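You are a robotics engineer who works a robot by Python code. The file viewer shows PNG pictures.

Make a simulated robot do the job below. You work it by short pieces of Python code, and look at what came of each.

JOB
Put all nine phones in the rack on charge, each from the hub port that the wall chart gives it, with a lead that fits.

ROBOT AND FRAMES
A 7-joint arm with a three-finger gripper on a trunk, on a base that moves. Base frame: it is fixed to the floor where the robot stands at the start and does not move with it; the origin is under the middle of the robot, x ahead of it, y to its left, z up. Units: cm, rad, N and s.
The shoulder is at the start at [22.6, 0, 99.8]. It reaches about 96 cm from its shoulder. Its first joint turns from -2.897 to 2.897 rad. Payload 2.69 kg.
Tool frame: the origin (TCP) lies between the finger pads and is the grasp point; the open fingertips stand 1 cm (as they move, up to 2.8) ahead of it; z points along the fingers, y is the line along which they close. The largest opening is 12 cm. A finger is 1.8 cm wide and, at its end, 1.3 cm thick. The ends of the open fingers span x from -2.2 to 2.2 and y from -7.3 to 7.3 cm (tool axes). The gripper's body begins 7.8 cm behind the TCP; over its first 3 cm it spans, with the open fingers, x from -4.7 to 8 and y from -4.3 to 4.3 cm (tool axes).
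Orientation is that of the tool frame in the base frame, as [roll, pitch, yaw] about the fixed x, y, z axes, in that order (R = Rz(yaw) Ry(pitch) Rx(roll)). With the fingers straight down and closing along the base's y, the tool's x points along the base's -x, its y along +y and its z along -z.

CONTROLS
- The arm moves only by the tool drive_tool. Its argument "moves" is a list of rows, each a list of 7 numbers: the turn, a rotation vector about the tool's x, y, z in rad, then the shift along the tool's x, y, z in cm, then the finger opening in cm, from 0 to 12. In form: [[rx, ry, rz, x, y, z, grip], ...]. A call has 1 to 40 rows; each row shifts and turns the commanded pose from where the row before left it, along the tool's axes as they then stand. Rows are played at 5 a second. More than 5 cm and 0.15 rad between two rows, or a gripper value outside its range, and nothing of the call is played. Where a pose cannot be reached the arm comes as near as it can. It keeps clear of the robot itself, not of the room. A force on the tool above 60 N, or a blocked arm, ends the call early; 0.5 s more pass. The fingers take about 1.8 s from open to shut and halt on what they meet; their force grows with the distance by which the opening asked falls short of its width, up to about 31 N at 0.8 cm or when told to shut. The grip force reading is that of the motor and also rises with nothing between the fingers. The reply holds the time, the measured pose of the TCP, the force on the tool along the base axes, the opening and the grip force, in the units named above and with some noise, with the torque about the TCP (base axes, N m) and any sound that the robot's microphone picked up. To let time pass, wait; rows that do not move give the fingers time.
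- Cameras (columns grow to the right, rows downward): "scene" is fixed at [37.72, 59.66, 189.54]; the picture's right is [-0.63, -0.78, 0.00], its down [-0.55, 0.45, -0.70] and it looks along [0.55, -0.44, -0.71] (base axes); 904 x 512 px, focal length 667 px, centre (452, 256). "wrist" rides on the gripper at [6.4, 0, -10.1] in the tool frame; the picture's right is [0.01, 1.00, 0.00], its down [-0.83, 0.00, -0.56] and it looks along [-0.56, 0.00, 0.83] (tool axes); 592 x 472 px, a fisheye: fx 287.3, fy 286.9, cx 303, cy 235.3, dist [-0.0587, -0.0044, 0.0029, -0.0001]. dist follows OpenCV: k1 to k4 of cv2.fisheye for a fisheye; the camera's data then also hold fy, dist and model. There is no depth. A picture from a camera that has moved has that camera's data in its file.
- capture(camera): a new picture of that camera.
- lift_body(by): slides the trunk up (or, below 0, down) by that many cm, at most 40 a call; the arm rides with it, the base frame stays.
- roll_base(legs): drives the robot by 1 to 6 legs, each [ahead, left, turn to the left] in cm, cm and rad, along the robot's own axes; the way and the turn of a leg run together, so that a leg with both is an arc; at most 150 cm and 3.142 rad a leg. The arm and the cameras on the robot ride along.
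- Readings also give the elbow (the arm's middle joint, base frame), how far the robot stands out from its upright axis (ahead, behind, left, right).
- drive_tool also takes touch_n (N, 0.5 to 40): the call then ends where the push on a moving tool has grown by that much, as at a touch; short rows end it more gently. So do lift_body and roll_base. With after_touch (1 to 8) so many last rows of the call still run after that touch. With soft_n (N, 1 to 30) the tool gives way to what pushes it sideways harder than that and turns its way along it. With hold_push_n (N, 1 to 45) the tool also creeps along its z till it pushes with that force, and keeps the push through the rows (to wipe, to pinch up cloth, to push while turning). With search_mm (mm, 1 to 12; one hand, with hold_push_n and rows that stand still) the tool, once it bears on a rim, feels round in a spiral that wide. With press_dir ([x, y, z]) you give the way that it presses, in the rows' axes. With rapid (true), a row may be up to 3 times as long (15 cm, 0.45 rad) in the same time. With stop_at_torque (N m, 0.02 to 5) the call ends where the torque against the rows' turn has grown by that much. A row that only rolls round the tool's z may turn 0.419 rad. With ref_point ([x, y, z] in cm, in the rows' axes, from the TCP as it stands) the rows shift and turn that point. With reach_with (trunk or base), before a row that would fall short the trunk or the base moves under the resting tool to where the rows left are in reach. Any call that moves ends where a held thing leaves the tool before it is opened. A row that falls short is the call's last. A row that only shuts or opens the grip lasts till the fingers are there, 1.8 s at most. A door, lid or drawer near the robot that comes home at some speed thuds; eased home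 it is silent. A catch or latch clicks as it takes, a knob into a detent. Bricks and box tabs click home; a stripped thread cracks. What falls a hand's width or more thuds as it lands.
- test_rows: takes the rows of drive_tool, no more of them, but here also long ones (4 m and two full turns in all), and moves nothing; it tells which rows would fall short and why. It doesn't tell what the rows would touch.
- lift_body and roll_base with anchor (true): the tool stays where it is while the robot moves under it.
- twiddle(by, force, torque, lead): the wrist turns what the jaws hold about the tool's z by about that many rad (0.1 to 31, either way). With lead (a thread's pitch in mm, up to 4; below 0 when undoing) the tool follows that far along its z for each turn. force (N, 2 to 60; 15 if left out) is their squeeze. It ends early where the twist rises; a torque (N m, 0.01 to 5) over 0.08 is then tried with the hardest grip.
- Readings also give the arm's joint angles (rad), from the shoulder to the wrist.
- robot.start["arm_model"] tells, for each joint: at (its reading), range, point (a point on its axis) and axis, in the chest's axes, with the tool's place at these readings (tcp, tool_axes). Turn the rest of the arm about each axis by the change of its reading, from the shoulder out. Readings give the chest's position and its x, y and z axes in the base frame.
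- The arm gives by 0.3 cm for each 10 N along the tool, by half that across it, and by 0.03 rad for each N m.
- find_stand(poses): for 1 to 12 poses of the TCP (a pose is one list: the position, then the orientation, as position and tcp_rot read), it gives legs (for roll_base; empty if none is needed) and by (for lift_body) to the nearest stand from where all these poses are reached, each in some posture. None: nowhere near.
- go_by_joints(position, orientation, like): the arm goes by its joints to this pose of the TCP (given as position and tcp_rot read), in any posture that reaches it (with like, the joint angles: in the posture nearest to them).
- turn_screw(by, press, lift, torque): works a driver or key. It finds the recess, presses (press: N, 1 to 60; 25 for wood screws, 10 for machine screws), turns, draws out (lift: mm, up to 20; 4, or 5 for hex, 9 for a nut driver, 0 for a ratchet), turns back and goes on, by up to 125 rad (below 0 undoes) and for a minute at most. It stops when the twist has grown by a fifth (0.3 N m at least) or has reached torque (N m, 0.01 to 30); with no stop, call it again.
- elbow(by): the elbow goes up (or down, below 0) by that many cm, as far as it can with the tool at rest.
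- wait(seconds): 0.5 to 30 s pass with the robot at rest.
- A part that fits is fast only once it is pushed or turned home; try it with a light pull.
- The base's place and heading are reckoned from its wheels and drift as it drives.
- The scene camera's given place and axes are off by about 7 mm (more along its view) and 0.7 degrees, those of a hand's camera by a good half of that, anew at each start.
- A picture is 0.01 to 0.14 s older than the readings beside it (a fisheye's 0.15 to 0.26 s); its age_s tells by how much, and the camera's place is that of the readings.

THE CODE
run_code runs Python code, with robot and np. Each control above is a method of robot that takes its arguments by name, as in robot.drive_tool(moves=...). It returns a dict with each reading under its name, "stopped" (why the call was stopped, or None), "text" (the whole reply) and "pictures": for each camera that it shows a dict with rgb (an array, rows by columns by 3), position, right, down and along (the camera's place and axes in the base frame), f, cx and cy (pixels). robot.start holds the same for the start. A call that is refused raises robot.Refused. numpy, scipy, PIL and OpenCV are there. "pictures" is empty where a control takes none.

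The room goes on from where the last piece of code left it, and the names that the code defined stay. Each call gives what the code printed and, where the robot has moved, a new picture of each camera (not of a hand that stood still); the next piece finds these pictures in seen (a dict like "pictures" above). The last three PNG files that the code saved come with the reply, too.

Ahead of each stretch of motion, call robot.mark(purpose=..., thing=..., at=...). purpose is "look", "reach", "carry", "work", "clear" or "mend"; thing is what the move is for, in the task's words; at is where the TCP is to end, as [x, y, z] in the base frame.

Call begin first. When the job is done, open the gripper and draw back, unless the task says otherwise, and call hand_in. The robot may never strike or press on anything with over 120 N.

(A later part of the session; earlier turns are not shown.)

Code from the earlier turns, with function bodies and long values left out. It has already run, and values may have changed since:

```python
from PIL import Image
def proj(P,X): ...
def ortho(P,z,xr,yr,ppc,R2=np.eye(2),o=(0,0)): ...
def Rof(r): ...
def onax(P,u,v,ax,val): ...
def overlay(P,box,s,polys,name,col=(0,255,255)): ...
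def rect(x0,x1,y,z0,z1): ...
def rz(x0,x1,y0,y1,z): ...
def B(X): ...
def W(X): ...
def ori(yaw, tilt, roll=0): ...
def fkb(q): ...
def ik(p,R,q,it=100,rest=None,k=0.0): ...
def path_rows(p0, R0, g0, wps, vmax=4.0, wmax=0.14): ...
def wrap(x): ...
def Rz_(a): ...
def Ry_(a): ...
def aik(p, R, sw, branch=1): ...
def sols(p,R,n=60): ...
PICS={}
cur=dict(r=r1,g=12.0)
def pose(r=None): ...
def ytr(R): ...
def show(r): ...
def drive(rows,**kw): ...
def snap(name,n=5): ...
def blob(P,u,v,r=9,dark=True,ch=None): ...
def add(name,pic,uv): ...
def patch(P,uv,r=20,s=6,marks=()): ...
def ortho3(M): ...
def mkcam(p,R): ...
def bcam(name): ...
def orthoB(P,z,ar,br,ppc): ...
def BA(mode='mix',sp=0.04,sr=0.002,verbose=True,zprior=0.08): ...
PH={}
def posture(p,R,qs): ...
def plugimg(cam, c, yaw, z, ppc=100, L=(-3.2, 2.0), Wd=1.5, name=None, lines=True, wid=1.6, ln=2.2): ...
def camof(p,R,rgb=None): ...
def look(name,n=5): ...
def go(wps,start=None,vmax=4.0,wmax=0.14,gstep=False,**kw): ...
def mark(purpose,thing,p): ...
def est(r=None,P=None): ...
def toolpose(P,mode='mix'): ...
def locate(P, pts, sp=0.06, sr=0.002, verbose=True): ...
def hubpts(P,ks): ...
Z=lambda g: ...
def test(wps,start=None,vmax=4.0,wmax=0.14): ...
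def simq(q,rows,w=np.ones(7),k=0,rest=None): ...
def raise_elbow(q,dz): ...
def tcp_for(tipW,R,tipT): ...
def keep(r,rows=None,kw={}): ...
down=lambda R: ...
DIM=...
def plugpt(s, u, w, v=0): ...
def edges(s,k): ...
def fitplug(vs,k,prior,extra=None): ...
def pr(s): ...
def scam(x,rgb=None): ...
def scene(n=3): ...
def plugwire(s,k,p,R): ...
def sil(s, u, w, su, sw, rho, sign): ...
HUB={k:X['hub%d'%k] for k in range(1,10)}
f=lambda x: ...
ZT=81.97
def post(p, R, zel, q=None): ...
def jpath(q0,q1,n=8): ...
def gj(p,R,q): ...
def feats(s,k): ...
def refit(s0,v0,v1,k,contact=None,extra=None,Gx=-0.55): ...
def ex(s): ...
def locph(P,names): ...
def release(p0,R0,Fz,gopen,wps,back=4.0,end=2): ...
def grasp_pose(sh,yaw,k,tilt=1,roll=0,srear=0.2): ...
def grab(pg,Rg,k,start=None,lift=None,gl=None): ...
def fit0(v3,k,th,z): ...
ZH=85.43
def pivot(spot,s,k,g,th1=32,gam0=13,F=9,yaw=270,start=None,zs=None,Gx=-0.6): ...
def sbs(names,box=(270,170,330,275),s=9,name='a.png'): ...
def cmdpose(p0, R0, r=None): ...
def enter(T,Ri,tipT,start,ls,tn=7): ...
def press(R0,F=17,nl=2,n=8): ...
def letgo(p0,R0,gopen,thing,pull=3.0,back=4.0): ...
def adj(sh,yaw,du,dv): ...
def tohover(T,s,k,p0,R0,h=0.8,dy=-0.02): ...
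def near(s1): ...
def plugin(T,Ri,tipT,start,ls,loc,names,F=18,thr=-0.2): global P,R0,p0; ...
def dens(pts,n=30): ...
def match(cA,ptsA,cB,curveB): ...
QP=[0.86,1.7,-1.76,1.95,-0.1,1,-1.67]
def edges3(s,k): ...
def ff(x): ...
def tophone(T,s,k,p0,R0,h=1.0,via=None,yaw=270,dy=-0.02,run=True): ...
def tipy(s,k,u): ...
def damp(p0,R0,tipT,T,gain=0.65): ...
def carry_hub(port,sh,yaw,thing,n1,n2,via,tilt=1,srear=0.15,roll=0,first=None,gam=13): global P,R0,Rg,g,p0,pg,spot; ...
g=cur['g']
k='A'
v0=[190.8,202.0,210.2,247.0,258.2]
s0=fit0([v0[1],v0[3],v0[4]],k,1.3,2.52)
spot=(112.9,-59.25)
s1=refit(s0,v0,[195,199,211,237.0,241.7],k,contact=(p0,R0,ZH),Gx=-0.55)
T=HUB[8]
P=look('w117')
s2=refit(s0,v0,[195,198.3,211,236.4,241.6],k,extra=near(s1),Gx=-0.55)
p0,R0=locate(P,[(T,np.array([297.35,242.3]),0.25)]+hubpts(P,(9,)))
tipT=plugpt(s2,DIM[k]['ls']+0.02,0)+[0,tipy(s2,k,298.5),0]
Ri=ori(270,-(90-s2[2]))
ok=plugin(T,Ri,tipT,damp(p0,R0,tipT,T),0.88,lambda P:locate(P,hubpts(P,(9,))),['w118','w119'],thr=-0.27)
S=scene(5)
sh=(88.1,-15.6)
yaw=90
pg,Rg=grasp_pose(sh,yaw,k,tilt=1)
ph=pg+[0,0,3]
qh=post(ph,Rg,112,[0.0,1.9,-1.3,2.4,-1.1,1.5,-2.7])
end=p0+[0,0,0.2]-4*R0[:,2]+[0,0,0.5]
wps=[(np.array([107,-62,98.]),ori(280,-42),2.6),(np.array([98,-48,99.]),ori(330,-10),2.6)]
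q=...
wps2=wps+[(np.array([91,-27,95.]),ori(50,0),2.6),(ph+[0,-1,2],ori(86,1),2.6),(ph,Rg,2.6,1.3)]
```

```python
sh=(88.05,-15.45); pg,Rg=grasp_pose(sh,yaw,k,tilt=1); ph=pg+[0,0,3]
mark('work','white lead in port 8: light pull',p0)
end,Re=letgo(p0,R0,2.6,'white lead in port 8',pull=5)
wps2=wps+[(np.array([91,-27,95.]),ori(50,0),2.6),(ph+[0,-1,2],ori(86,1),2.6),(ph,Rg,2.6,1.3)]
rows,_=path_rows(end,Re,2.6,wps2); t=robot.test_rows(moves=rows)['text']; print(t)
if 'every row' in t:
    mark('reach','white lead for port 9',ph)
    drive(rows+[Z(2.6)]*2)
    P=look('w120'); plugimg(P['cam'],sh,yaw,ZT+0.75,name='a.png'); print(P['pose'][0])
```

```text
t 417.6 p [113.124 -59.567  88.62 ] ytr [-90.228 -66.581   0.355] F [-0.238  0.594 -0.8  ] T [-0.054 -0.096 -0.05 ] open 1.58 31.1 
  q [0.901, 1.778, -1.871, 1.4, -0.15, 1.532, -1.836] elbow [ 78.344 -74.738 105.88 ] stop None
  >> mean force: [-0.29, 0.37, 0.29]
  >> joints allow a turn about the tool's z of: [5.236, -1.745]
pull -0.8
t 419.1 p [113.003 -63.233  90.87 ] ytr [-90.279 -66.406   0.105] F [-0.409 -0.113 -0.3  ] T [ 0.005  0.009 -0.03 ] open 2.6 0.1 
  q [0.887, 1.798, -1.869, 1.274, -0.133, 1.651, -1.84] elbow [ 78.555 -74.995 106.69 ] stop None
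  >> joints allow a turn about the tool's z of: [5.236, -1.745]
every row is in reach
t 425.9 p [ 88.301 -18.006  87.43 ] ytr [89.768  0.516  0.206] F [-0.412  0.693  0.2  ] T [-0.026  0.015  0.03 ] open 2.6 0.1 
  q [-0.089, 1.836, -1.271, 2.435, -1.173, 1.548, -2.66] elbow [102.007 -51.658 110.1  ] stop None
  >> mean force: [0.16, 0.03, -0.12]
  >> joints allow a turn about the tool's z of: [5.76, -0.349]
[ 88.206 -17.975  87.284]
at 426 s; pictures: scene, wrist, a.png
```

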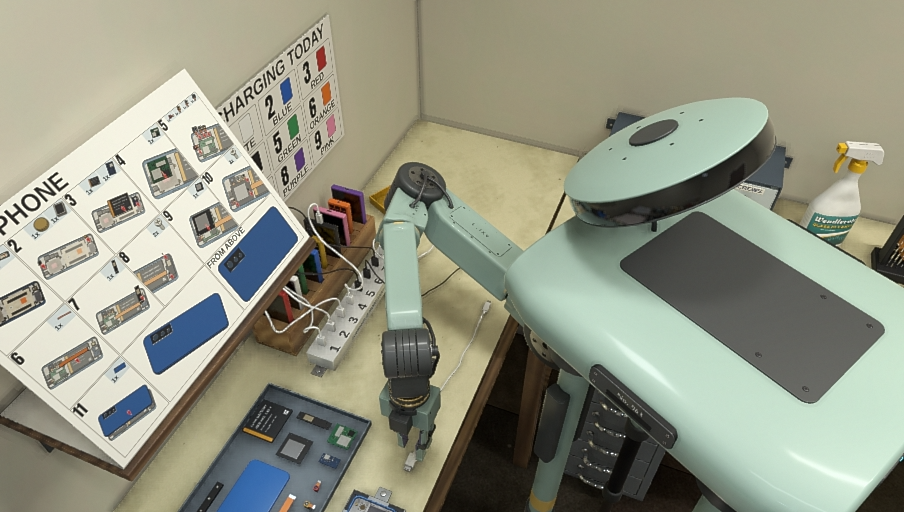

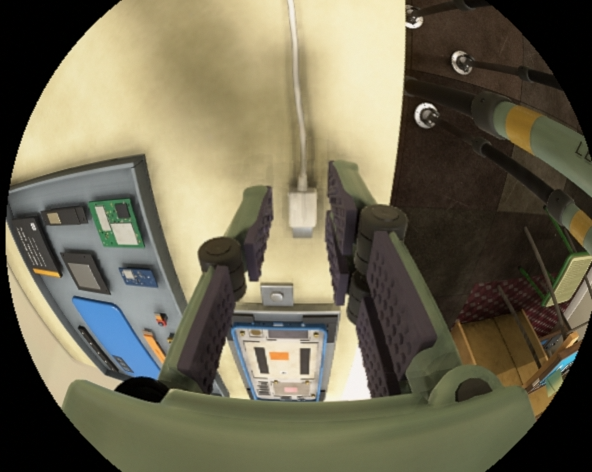

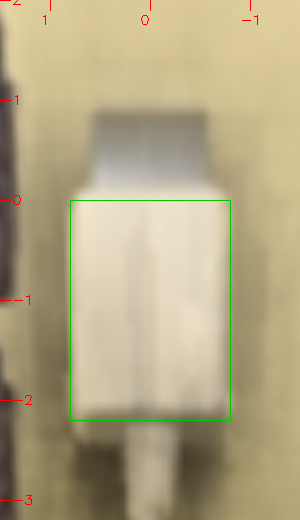

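```python
sh=adj(sh,yaw,0.12,0.0)
pg,Rg=grasp_pose(sh,yaw,k,tilt=1,srear=0.22)
first=[(pg+[0,-0.3,3],Rg,1.25,1.5),(np.array([90,-23,95.]),ori(72,0),1.25)]
via=[((94,-36,101.),ori(25,0)),((99,-50,103.),ori(335,-8)),((104,-60,102.),ori(290,-30))]
carry_hub(9,sh,yaw,'white lead to hub port 9','w121','w122',via,first=first,srear=0.22)
```

```text
t 428.3 p [ 88.148 -17.85   84.82 ] ytr [89.884  0.859  0.206] F [-0.462  0.606  1.3  ] T [-0.025  0.037  0.   ] open 1.57 11.1 
  q [-0.099, 1.812, -1.344, 2.461, -1.248, 1.508, -2.637] elbow [102.319 -51.248 108.95 ] stop None
  >> mean force: [-0.42, 0.28, 2.23]
  >> joints allow a turn about the tool's z of: [5.76, -0.349]
[ 88.048 -17.813  84.874] [89.775  0.841  0.208]
every row is in reach
t 433.8 p [104.035 -60.239 101.88 ] ytr [-69.939 -29.851  -0.079] F [ 0.658 -0.258  0.4  ] T [ 0.01   0.017 -0.02 ] open 1.57 11.1 
  q [1.028, 1.878, -1.264, 1.635, -0.688, 1.885, -1.567] elbow [ 73.664 -74.583 111.61 ] stop None
  >> joints allow a turn about the tool's z of: [4.712, -1.571]
t 435.6 p [111.351 -62.862  92.19 ] ytr [-89.933 -76.95    0.215] F [0.432 0.56  0.7  ] T [-0.021  0.023 -0.01 ] open 1.57 11.3 
  q [0.909, 1.789, -1.932, 1.29, 0.045, 1.709, -1.894] elbow [ 77.855 -75.013 106.45 ] stop None
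[111.272 -62.815  92.306]
at 437 s; pictures: scene, wrist, a.png
```

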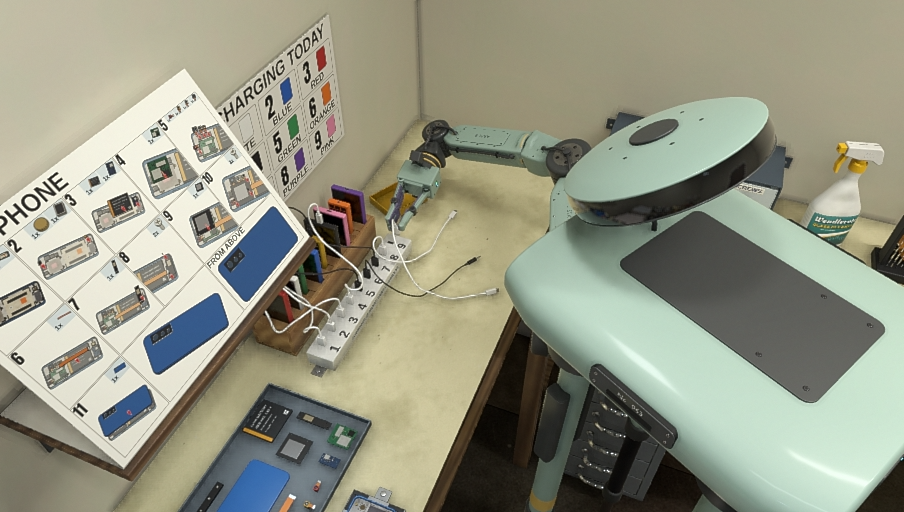

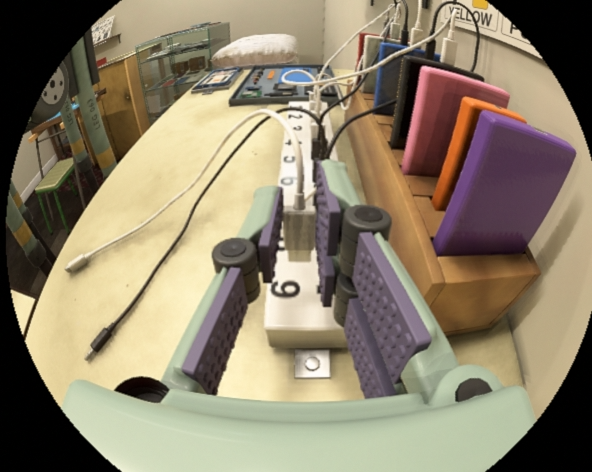

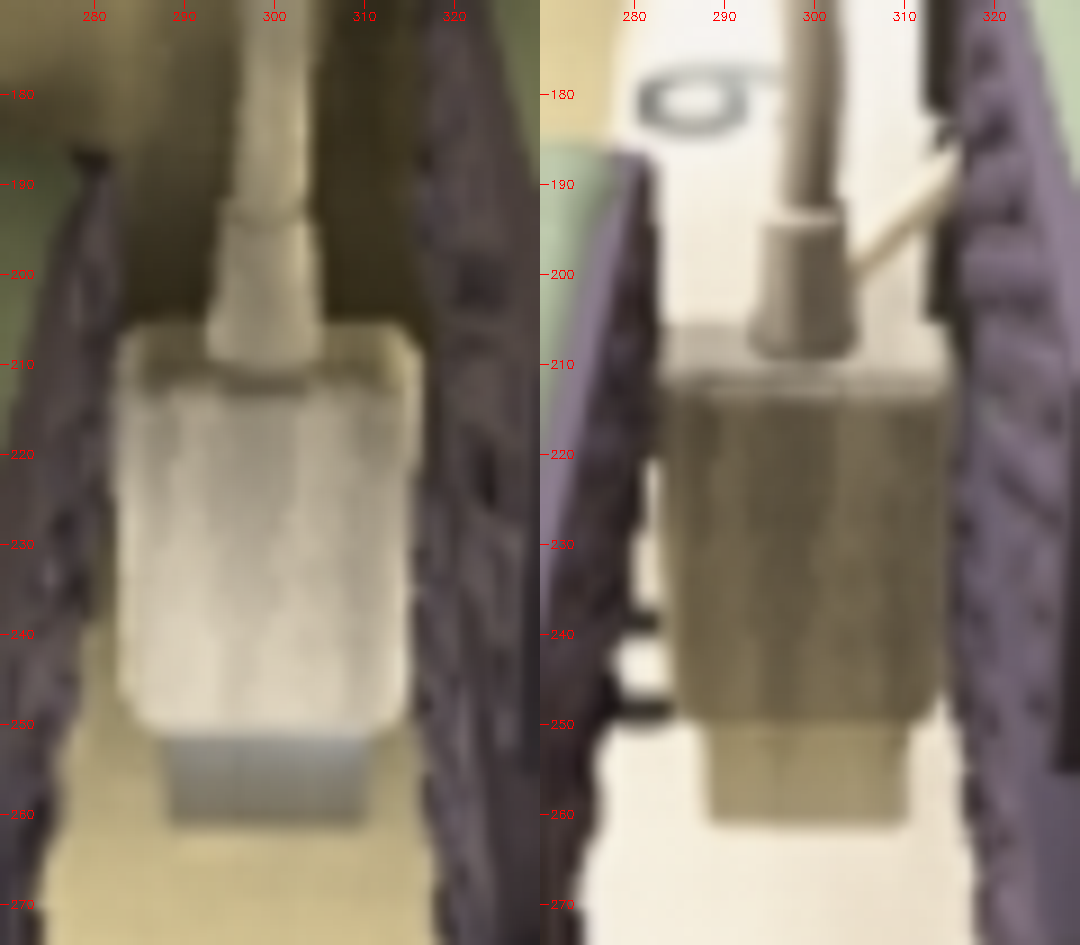

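```python
k='A'; v0=[193.8,205.5,213.5,250.3,261.5]; s0=fit0([v0[1],v0[3],v0[4]],k,0.85,2.52)
p0,R0=P['pose']
mark('work','white lead for port 9: stand the plug up in the grip',tcp_for(np.array([*spot,ZH]),ori(270,-66),plugpt(s0,0.9,0)))
r=pivot(spot,s0,k,g,th1=24,gam0=13,F=8.5,zs=ZH,Gx=-0.6,start=(p0,R0))
P=look('w123'); p0,R0=P['pose']; sbs(['w122','w123'])
```

```text
plug0 [-2.518  2.518  0.855] [ 0.25  -0.499  0.229 -0.037  0.007]
t 437.7 p [111.308 -62.918  89.57 ] ytr [-89.984 -76.895  -0.32 ] F [-0.473  0.382 -0.4  ] T [0.005 0.009 0.02 ] open 1.57 11.2 
  q [0.902, 1.745, -1.946, 1.285, 0.003, 1.696, -1.908] elbow [ 78.248 -75.051 104.3  ] stop None
  >> joints allow a turn about the tool's z of: [5.236, -1.745]
t 440.7 p [111.248 -63.125  89.46 ] ytr [-89.84  -66.463   0.014] F [1.303 2.71  9.   ] T [ 0.293 -0.051  0.   ] open 1.57 11.3 
  q [0.913, 1.829, -1.939, 1.332, -0.098, 1.628, -1.904] elbow [ 77.454 -74.728 107.86 ] stop None
  >> mean force: [-0.29, 2.89, 9.22]
  >> joints allow a turn about the tool's z of: [5.236, -1.745]
at 442 s; pictures: scene, wrist, a.png
```

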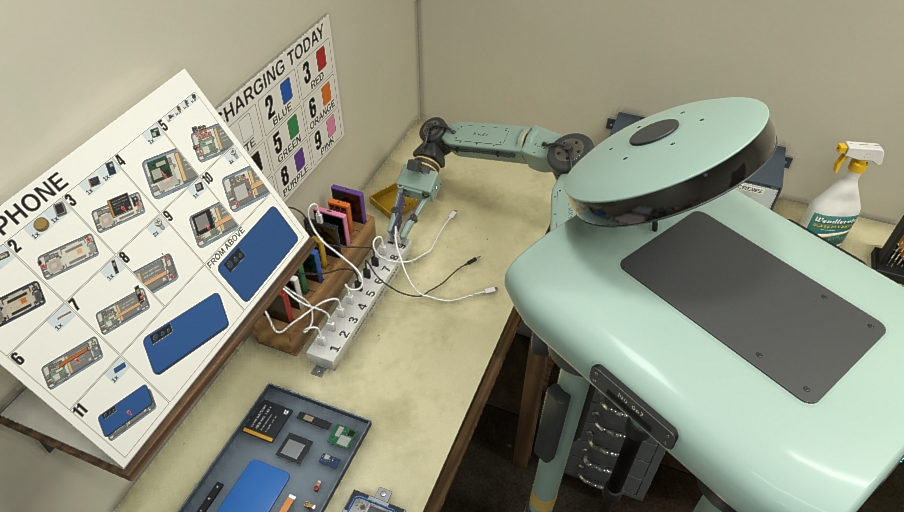

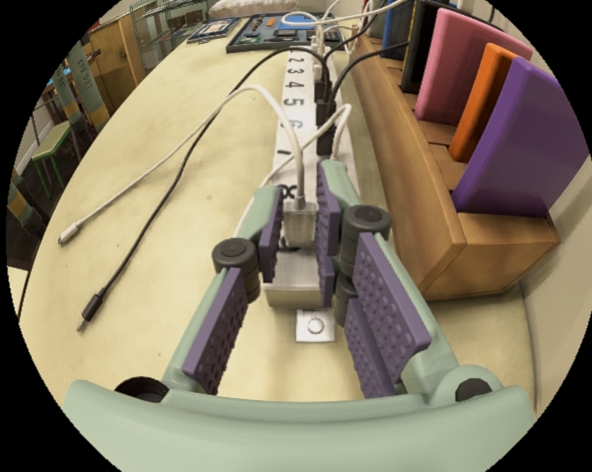

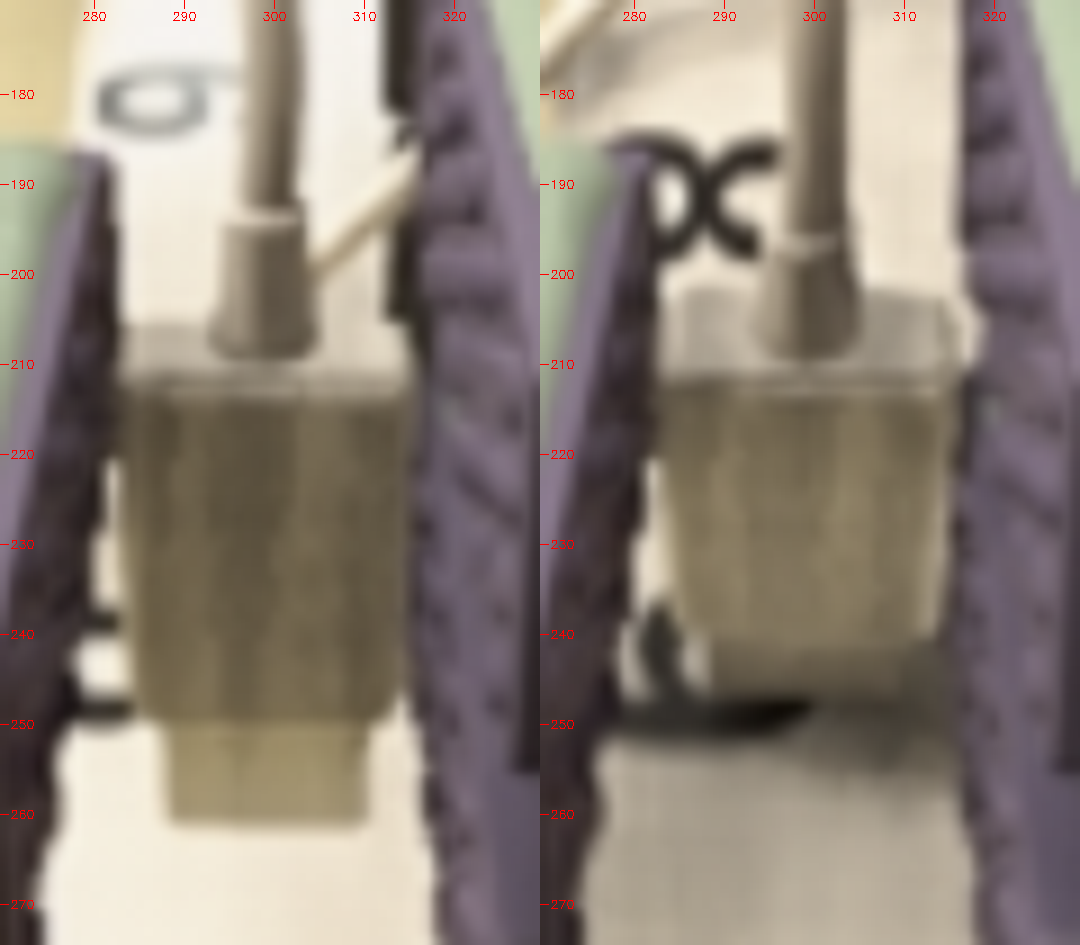

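```python
s1=refit(s0,v0,[197,202,213.5,241.0,247.0],k,contact=(p0,R0,ZH),Gx=-0.6)
T=HUB[9]
mark('carry','white lead to hub port 9',tcp_for(T,ori(270,-70),plugpt(s1,0.9,0)))
tipT,Ri=tohover(T,s1,k,p0,R0)
P=look('w124'); p0,R0=P['pose']; print(p0+R0@tipT-T, proj(P['cam'],T)); sbs(['w123','w124'],(270,180,330,285))
```

```text
plug [-2.178  3.067 20.7  ] res [ 0.119 -0.24   0.734 -1.062  0.805  1.085 -0.503 -0.57 ] slip [ 0.217  0.    -0.101] corner above shoulder 0.12 off axis 0.38
t 443.4 p [113.064 -63.532  90.02 ] ytr [-90.046 -68.699  -0.22 ] F [-0.644 -0.325 -0.1  ] T [ 0.004 -0.014  0.01 ] open 1.57 11.3 
  q [0.866, 1.794, -1.923, 1.248, -0.08, 1.669, -1.878] elbow [ 79.414 -74.837 106.61 ] stop None
  >> mean force: [-0.17, 0.42, -0.1]
  >> joints allow a turn about the tool's z of: [5.236, -1.745]
[-0.114 -0.175  0.683] [301.065 248.173]
at 443 s; pictures: scene, wrist, a.png
```

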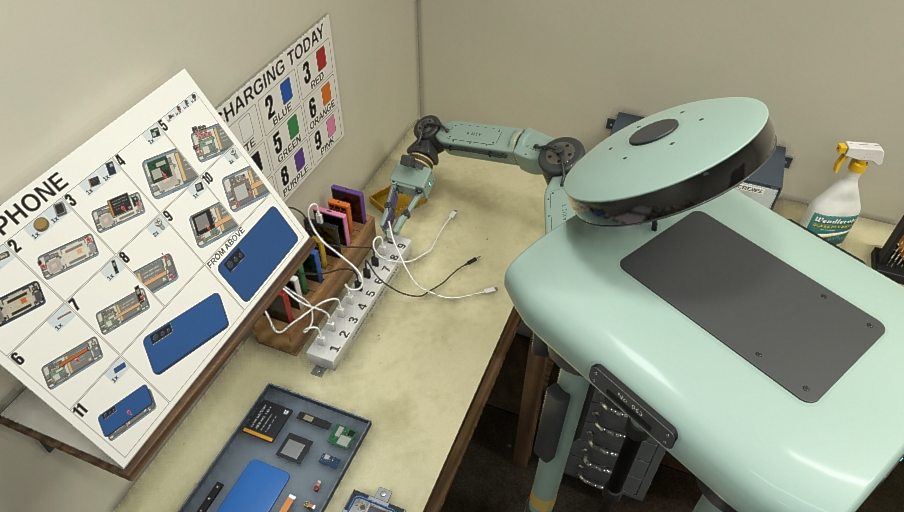

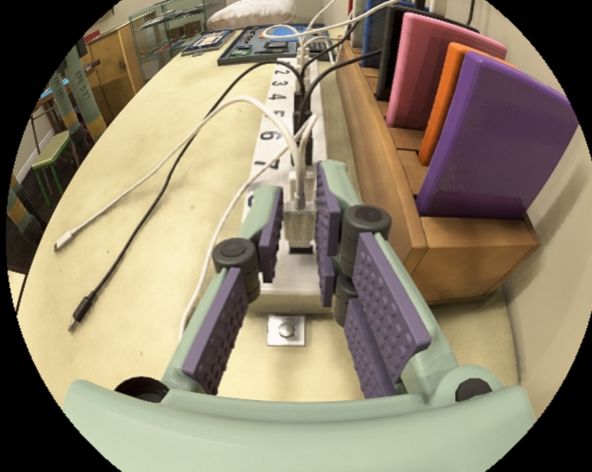

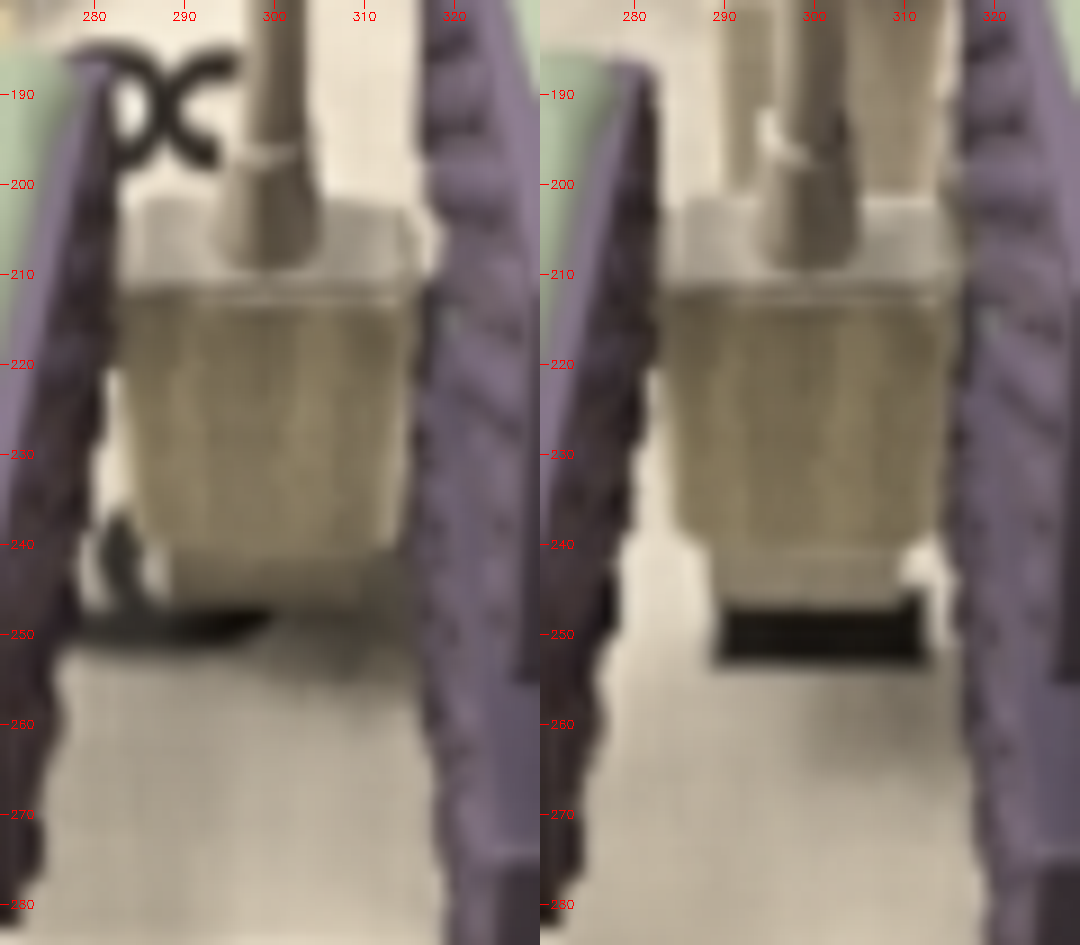

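```python
s2=refit(s0,v0,[197.3,201.6,213.5,240.7,247.0],k,extra=near(s1),Gx=-0.6)
p0,R0=locate(P,[(T,np.array([300.75,249.25]),0.25)])
off=p0-est(P['r'],P)[0]
tipT=plugpt(s2,DIM[k]['ls']+0.02,0)+[0,tipy(s2,k,299.0),0]; Ri=ori(270,-(90-s2[2])); print(p0+R0@tipT-T)
mark('work','white lead into hub port 9',tcp_for(T-[0,0,0.88],Ri,tipT))
ok=plugin(T,Ri,tipT,damp(p0,R0,tipT,T),0.88,lambda P:(P['pose'][0]+off,P['pose'][1]),['w125','w126'],thr=-0.27); print(ok)
S=scene(5); Image.fromarray(ortho(S,ZT+0.4,(82,112),(-88,-46),28)).save('b.png')
```

```text
plug [-2.178  3.082 20.805] res [-0.561  0.561  0.612 -0.549  0.229  1.076 -0.443 -0.028  0.204] slip [ 0.215  0.    -0.089] corner above shoulder 0.13 off axis 0.39
locate d [0.017 0.05  0.03 ] [ 0.018 -0.005 -0.002] px [ 0.017 -0.055] 
  pose [112.991 -63.319  90.18 ] [-90.066 -68.706  -0.22 ]
[-0.096 -0.108  0.707]
t 446.7 p [113.058 -63.299  88.9  ] ytr [-90.092 -69.673   0.211] F [ 0.128 -0.992 -0.5  ] T [-0.009  0.005 -0.01 ] open 1.57 11.4 
  q [0.864, 1.766, -1.922, 1.243, -0.091, 1.663, -1.89] elbow [ 79.429 -74.811 105.16 ] stop stopped in row 14: the force on the tool changed by as much as was asked; the commanded pose now lies on the row's line, as far along as the tool got
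  >> joints allow a turn about the tool's z of: [5.236, -1.571]
  >> stopped in row 14: the force on the tool changed by as much as was asked; the commanded pose now lies on the row's line, as far along as the tool got
tip [ 0.054  0.103 -0.386]
t 449.4 p [113.123 -63.324  88.4  ] ytr [-90.115 -70.421   0.415] F [ 0.17  -1.934 18.6  ] T [ 0.294 -0.109 -0.02 ] open 1.57 31.0 
  q [0.86, 1.745, -1.922, 1.232, -0.096, 1.667, -1.895] elbow [ 79.67  -74.913 104.67 ] stop None
  >> mean force: [0.63, -1.4, 14.48]
  >> joints allow a turn about the tool's z of: [5.236, -1.571]
  >> heard: snap
tip [ 0.12   0.122 -0.928]
True
at 449 s; pictures: scene, wrist, a.png, b.png
```

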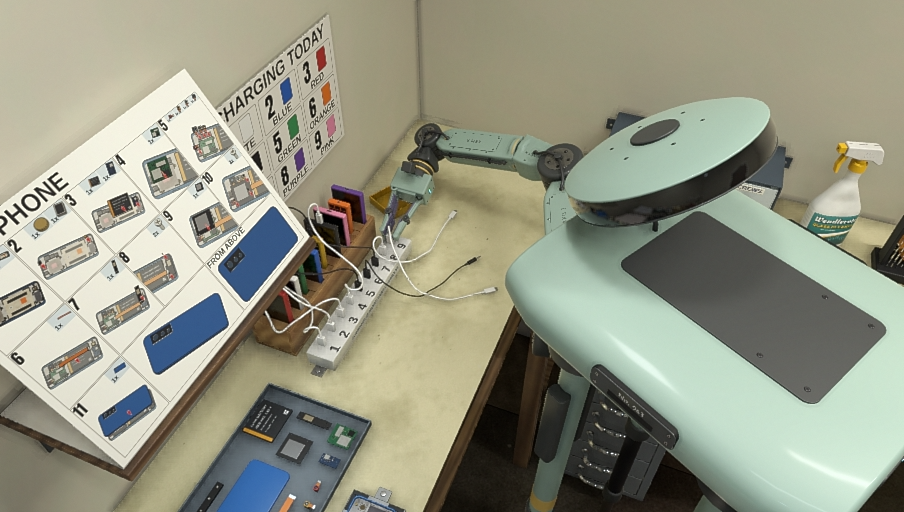

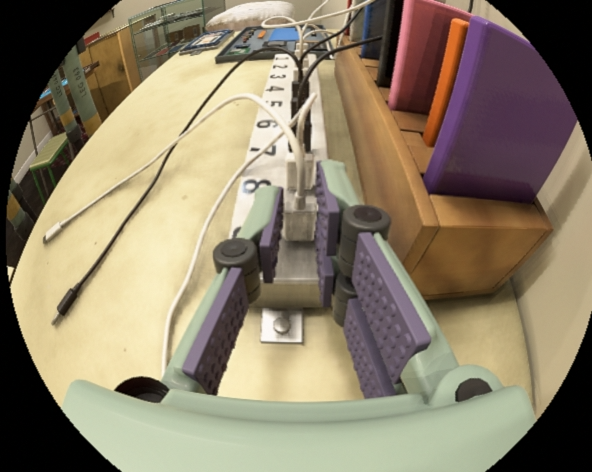

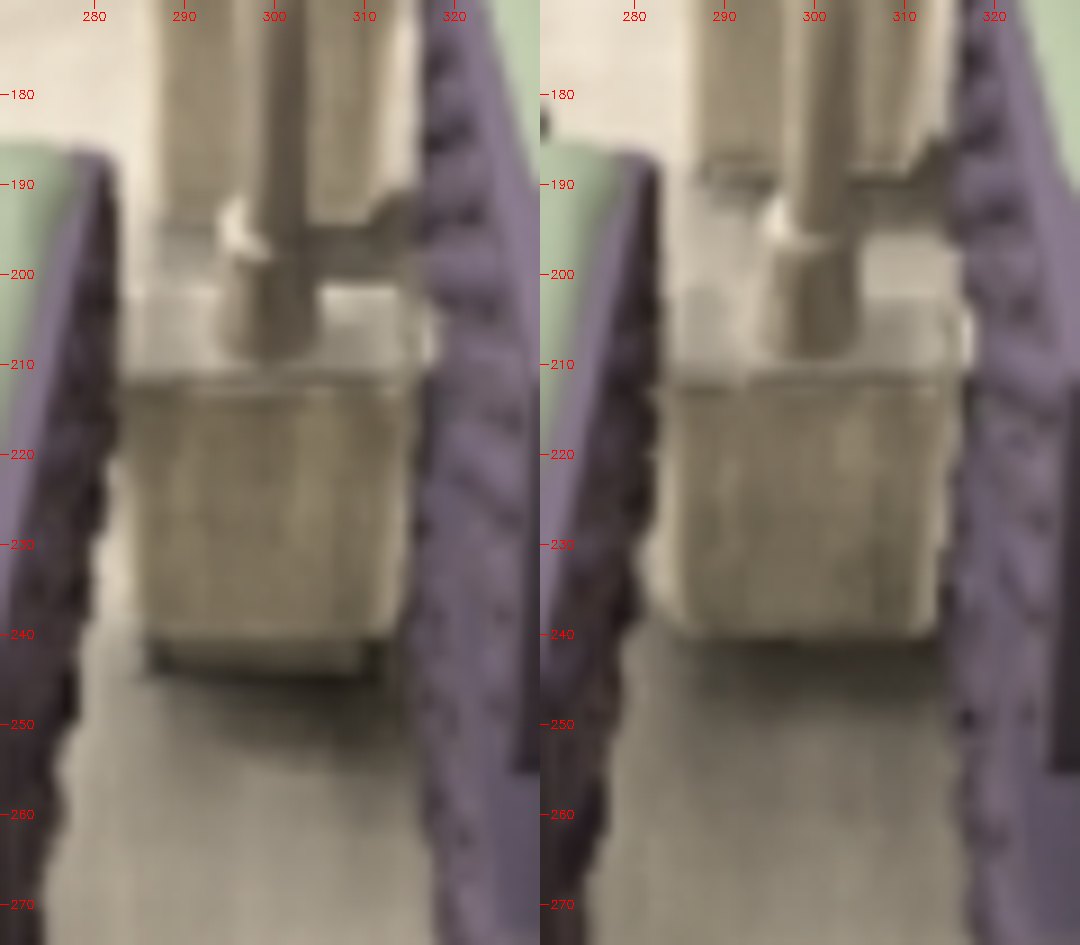

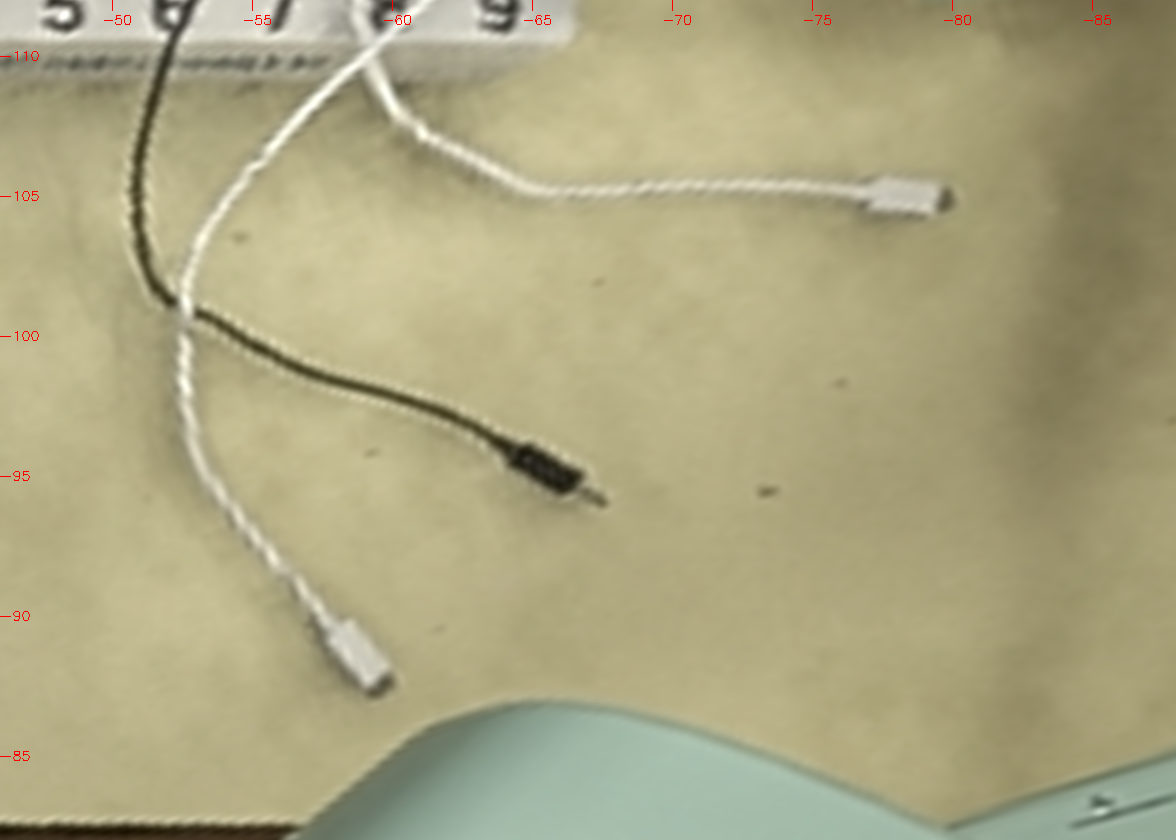

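```python
for n in ('pink','orange','purple'):
  for th in (22,26,32,38):
    sx=np.array([-2.05,3.18,th]); tx=plugpt(sx,0.65,0); Rx=ori(270,-(90-th)); out=[]
    for dz in (2.5,-0.7):
        q,e1,e2=ik(tcp_for(PH[n]+[0,0,dz],Rx,tx),Rx,[0.65,1.85,-1.65,1.2,-0.1,1.5,-1.5],300); out.append((q.round(2),round(e1,2)))
    print(n,th,out)
k='C'; sh=(87.8,-59.25); yaw=214.4
pg,Rg=grasp_pose(sh,yaw,k,tilt=1); ph=pg+[0,0,3]
end=p0+[0,0,0.2]-4*R0[:,2]+[0,0,0.5]
wps=[(np.array([105,-66,96.]),ori(260,-40),2.3),(ph+[2,-1,3],ori(yaw+5,-3),2.2),(ph,Rg,2.2,1.3)]
rows=test([(end,R0,2.6)]+wps+[(pg,Rg,2.2)],start=(p0,R0))
```

```text
pink 22 [(array([ 0.62,  1.84, -1.65,  1.02, -0.11,  1.69, -1.54]), np.float64(0.0)), (array([ 0.63,  1.8 , -1.67,  1.06, -0.13,  1.66, -1.58]), np.float64(0.0))]
pink 26 [(array([ 0.61,  1.88, -1.66,  1.03, -0.14,  1.69, -1.53]), np.float64(0.0)), (array([ 0.63,  1.84, -1.68,  1.08, -0.16,  1.65, -1.57]), np.float64(0.0))]
pink 32 [(array([ 0.61,  1.93, -1.67,  1.05, -0.19,  1.68, -1.53]), np.float64(0.0)), (array([ 0.62,  1.9 , -1.7 ,  1.1 , -0.21,  1.63, -1.56]), np.float64(0.0))]
pink 38 [(array([ 0.6 ,  1.99, -1.69,  1.07, -0.23,  1.66, -1.52]), np.float64(0.0)), (array([ 0.62,  1.96, -1.71,  1.13, -0.26,  1.61, -1.55]), np.float64(0.0))]
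orange 22 [(array([ 0.58,  1.82, -1.67,  0.87, -0.12,  1.81, -1.57]), np.float64(0.0)), (array([ 0.6 ,  1.78, -1.69,  0.91, -0.15,  1.78, -1.61]), np.float64(0.0))]
orange 26 [(array([ 0.58,  1.85, -1.68,  0.88, -0.16,  1.8 , -1.57]), np.float64(0.0)), (array([ 0.6 ,  1.82, -1.7 ,  0.93, -0.18,  1.76, -1.61]), np.float64(0.0))]
orange 32 [(array([ 0.58,  1.91, -1.69,  0.91, -0.21,  1.78, -1.57]), np.float64(0.0)), (array([ 0.6 ,  1.87, -1.71,  0.96, -0.23,  1.73, -1.61]), np.float64(0.0))]
orange 38 [(array([ 0.58,  1.96, -1.71,  0.94, -0.26,  1.76, -1.57]), np.float64(0.0)), (array([ 0.6 ,  1.92, -1.73,  1.  , -0.28,  1.71, -1.6 ]), np.float64(0.0))]
purple 22 [(array([ 0.5 ,  1.8 , -1.68,  0.62, -0.14,  1.98, -1.6 ]), np.float64(0.0)), (array([ 0.53,  1.77, -1.7 ,  0.68, -0.16,  1.93, -1.64]), np.float64(0.0))]
purple 26 [(array([ 0.5 ,  1.83, -1.69,  0.65, -0.18,  1.96, -1.61]), np.float64(0.0)), (array([ 0.53,  1.8 , -1.71,  0.71, -0.2 ,  1.91, -1.64]), np.float64(0.0))]
purple 32 [(array([ 0.51,  1.88, -1.71,  0.69, -0.23,  1.93, -1.61]), np.float64(0.0)), (array([ 0.54,  1.85, -1.73,  0.77, -0.25,  1.87, -1.65]), np.float64(0.0))]
purple 38 [(array([ 0.52,  1.93, -1.73,  0.75, -0.28,  1.89, -1.62]), np.float64(0.0)), (array([ 0.55,  1.9 , -1.75,  0.82, -0.3 ,  1.83, -1.65]), np.float64(0.0))]
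17 rows; own ik [ 1.571  2.164 -1.405  2.532 -1.088  1.198 -0.196] [ 57.742 -68.071 120.384] | every row is in reach
at 449 s; pictures: scene, wrist
```

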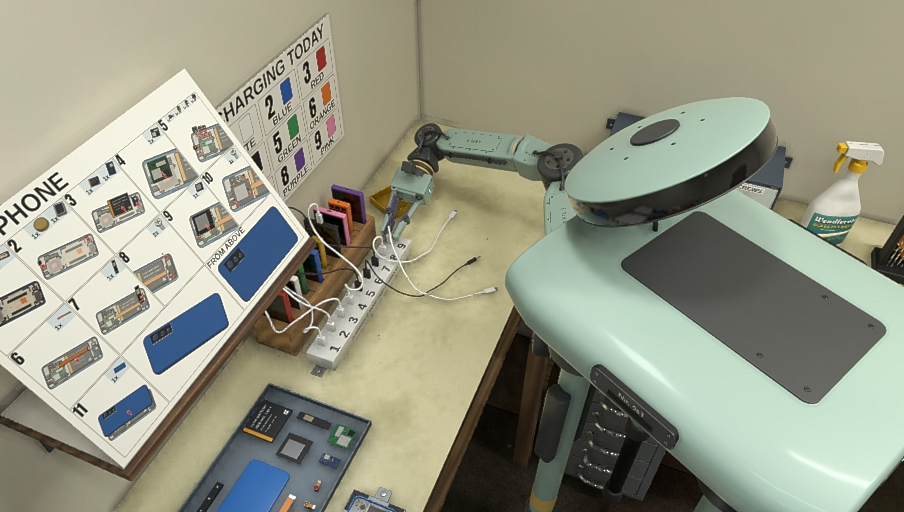

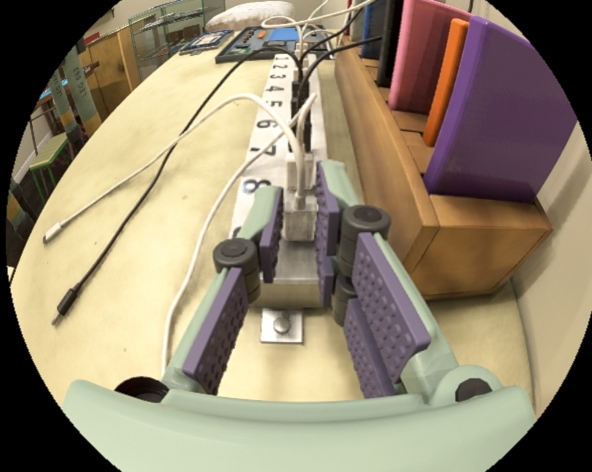

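```python
mark('work','white lead in port 9: light pull',p0)
end,Re=letgo(p0,R0,2.6,'white lead in port 9',pull=5)
rows,_=path_rows(end,Re,2.6,wps); t=robot.test_rows(moves=rows)['text']; print(t)
if 'every row' in t:
    mark('reach','USB-C end of the port 9 lead',ph)
    drive(rows+[Z(2.2)]*2)
    P=look('w127'); plugimg(P['cam'],sh,yaw,ZT+0.6,name='a.png',wid=1.19,ln=2.22); print(P['pose'][0])
```

```text
t 450.5 p [113.197 -63.194  88.39 ] ytr [-90.121 -69.328  -0.012] F [ 0.666  0.772 -4.   ] T [-0.02  -0.035  0.05 ] open 1.57 31.0 
  q [0.862, 1.754, -1.916, 1.241, -0.106, 1.662, -1.885] elbow [ 79.418 -74.851 104.94 ] stop None
  >> mean force: [0.29, 0.04, -2.55]
  >> joints allow a turn about the tool's z of: [5.236, -1.571]
pull -4.0
t 451.9 p [113.117 -66.951  90.57 ] ytr [-90.185 -69.328   0.012] F [ 0.125 -0.186  0.7  ] T [0.006 0.031 0.02 ] open 2.6 0.1 
  q [0.836, 1.749, -1.897, 1.087, -0.112, 1.791, -1.876] elbow [ 80.406 -74.79  104.86 ] stop None
  >> joints allow a turn about the tool's z of: [5.236, -1.571]
every row is in reach
t 456.1 p [ 89.81  -57.924  87.4  ] ytr [-145.596    1.776    0.607] F [-0.613  1.151  0.1  ] T [ 0.045 -0.002  0.01 ] open 2.19 0.1 
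  q [1.503, 1.868, -1.237, 2.505, -1.143, 1.553, -0.068] elbow [ 57.445 -72.91  111.31 ] stop None
  >> mean force: [-0.22, -0.14, -0.39]
  >> joints allow a turn about the tool's z of: [0.524, -2.967]
[ 89.793 -57.969  87.471]
at 456 s; pictures: scene, wrist, a.png
```

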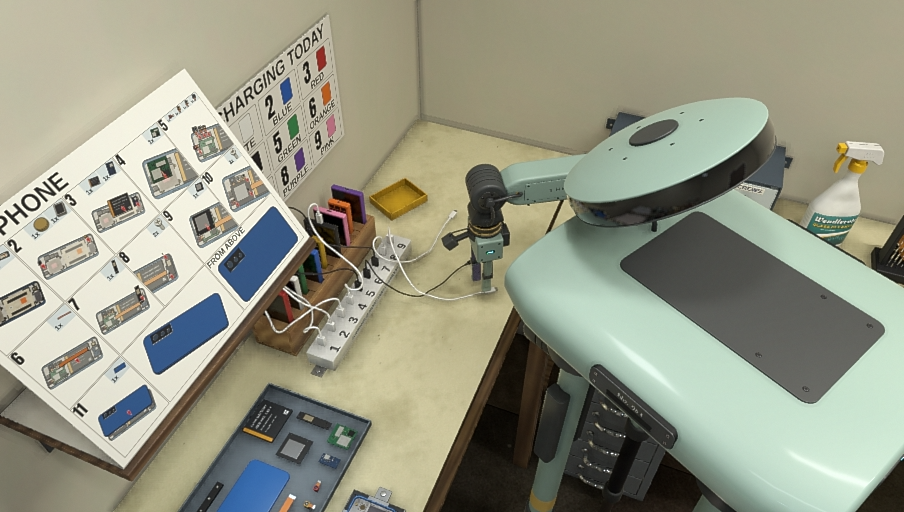

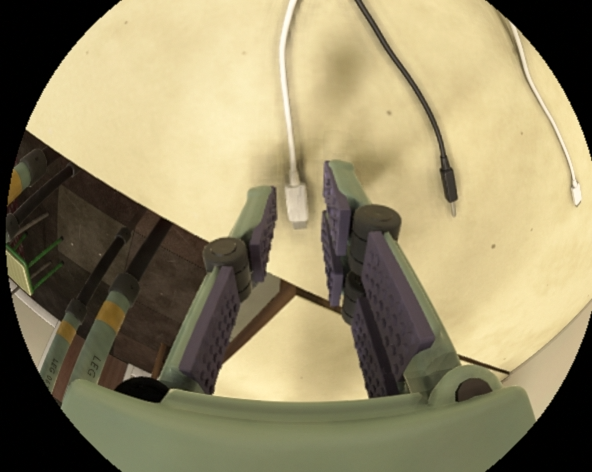

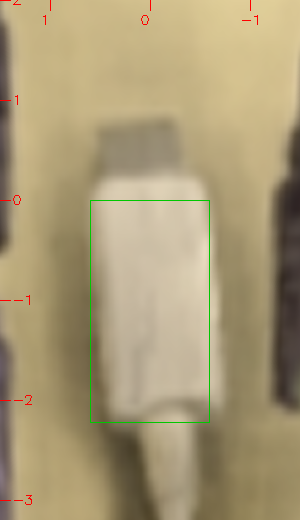

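```python
sh=adj(sh,yaw,0.2,0.02); yaw+=5
pg,Rg=grasp_pose(sh,yaw,k,tilt=1,srear=0.25)
mark('reach','USB-C end of the port 9 lead',pg)
r=grab(pg,Rg,k,start=P['pose']); g=cur['g']
P=look('w128'); p0,R0=P['pose']; print(p0)
spot=(100.3,-65); Rq=ori(270,-77); tipT=plugpt([-2.45,2.5,1],0.65,0)
pq=tcp_for(np.array([*spot,ZT+3.5]),Rq,tipT); qq=post(pq,Rq,107,QP); print(pq,qq)
wps=[(pg+[0.1,0,2],Rg,g,1.2),(pg+[4,-4,9],ori(yaw+18,-12),g,2.8)]
rows=test(wps,start=(p0,R0)); q=cur['r']['joint angles']
for p_,R_ in path_rows(p0,R0,g,wps)[1]: q=ik(p_,R_,q)[0]
jpath(q,qq); sbs(['w128'],(275,175,325,280),9)
```

```text
t 458.4 p [ 89.668 -57.809  84.79 ] ytr [-140.63     0.974    0.034] F [-0.11  -0.397  0.   ] T [ 0.039 -0.033 -0.02 ] open 1.21 10.2 
  q [1.504, 1.82, -1.309, 2.538, -1.218, 1.527, -0.14] elbow [ 57.336 -73.468 109.31 ] stop None
  >> mean force: [-0.19, -0.31, -0.02]
  >> joints allow a turn about the tool's z of: [0.873, -2.967]
[ 89.604 -57.75   84.906]
[100.3   -66.75   89.055] [ 1.146  1.816 -2.009  1.459 -0.019  1.766 -2.032]
6 rows; own ik [ 1.489  1.71  -1.116  2.248 -1.036  1.66  -0.645] [ 57.315 -74.172 106.307] | every row is in reach
    [ 93.59  -61.783  93.708] [-123.  -12.   -0.] wrist [ 91. -66. 117.] elb [ 57. -74. 106.]
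    [ 93.681 -61.088  92.437] [-114.  -18.   -9.] wrist [ 94. -69. 115.] elb [ 59. -75. 106.]
    [ 93.943 -60.636  91.572] [-106.  -28.  -15.] wrist [ 96. -72. 112.] elb [ 60. -75. 107.]
    [ 94.449 -60.526  91.   ] [-98. -38. -18.] wrist [ 98. -75. 109.] elb [ 62. -75. 107.]
    [ 95.23  -60.831  90.599] [-92. -49. -18.] wrist [100. -78. 106.] elb [ 64. -76. 107.]
    [ 96.27  -61.594  90.26 ] [-87. -58. -16.] wrist [101. -81. 103.] elb [ 65. -76. 107.]
    [ 97.517 -62.838  89.904] [-86. -66. -11.] wrist [101. -84.  99.] elb [ 67. -76. 107.]
    [ 98.89  -64.563  89.497] [-87. -72.  -6.] wrist [101. -87.  97.] elb [ 68. -76. 107.]
    [100.3   -66.75   89.055] [-90. -77.   0.] wrist [100. -90.  94.] elb [ 69. -76. 107.]
at 458 s; pictures: scene, wrist, a.png
```

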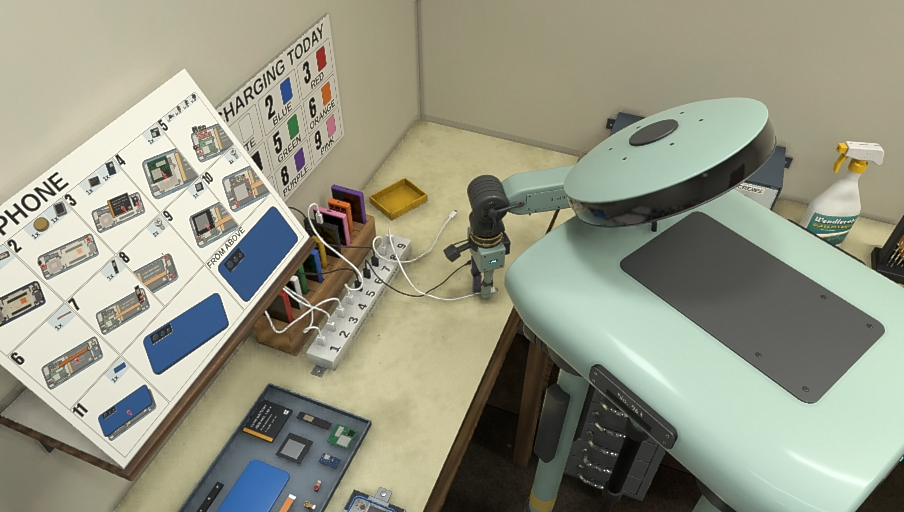

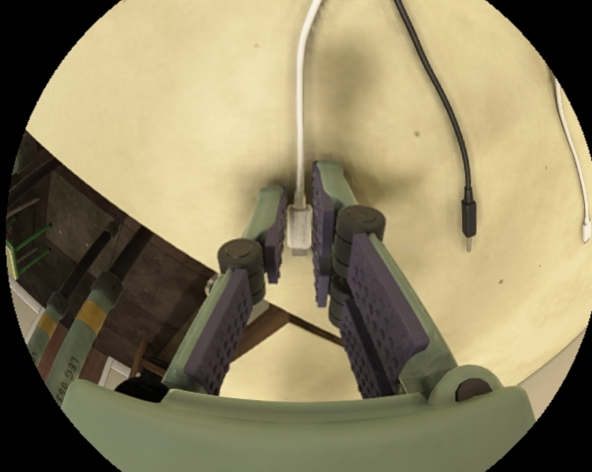

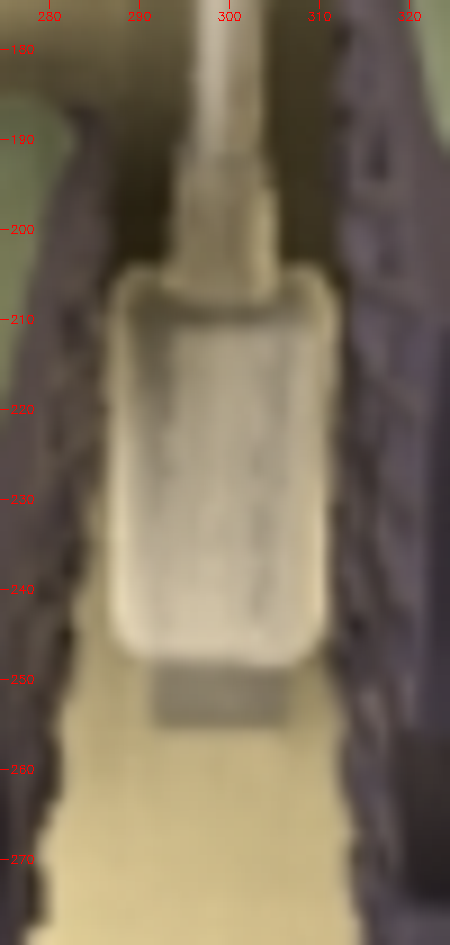

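```python
mark('carry','USB-C end of the port 9 lead',pq)
r=drive(rows)
if not r['stopped']: gj(pq,Rq,qq)
P=look('w129'); sbs(['w128','w129'],(275,175,325,280),9); print(P['pose'][0])
```

```text
t 460.1 p [ 93.631 -61.752  93.75 ] ytr [-122.372  -12.147    0.089] F [0.084 0.757 0.4  ] T [ 0.001  0.022 -0.02 ] open 1.21 10.2 
  q [1.487, 1.705, -1.107, 2.248, -1.033, 1.667, -0.646] elbow [ 57.435 -74.248 106.27 ] stop None
  >> joints allow a turn about the tool's z of: [1.047, -2.443]
t 462.6 p [100.147 -66.806  89.09 ] ytr [-89.841 -76.891   0.021] F [-0.447  0.023 -0.4  ] T [0.   0.   0.01] open 1.21 10.9 
  q [1.182, 1.747, -1.911, 1.466, -0.094, 1.768, -1.95] elbow [ 68.137 -76.615 104.53 ] stop None
[100.192 -66.699  89.144]
at 463 s; pictures: scene, wrist, a.png
```

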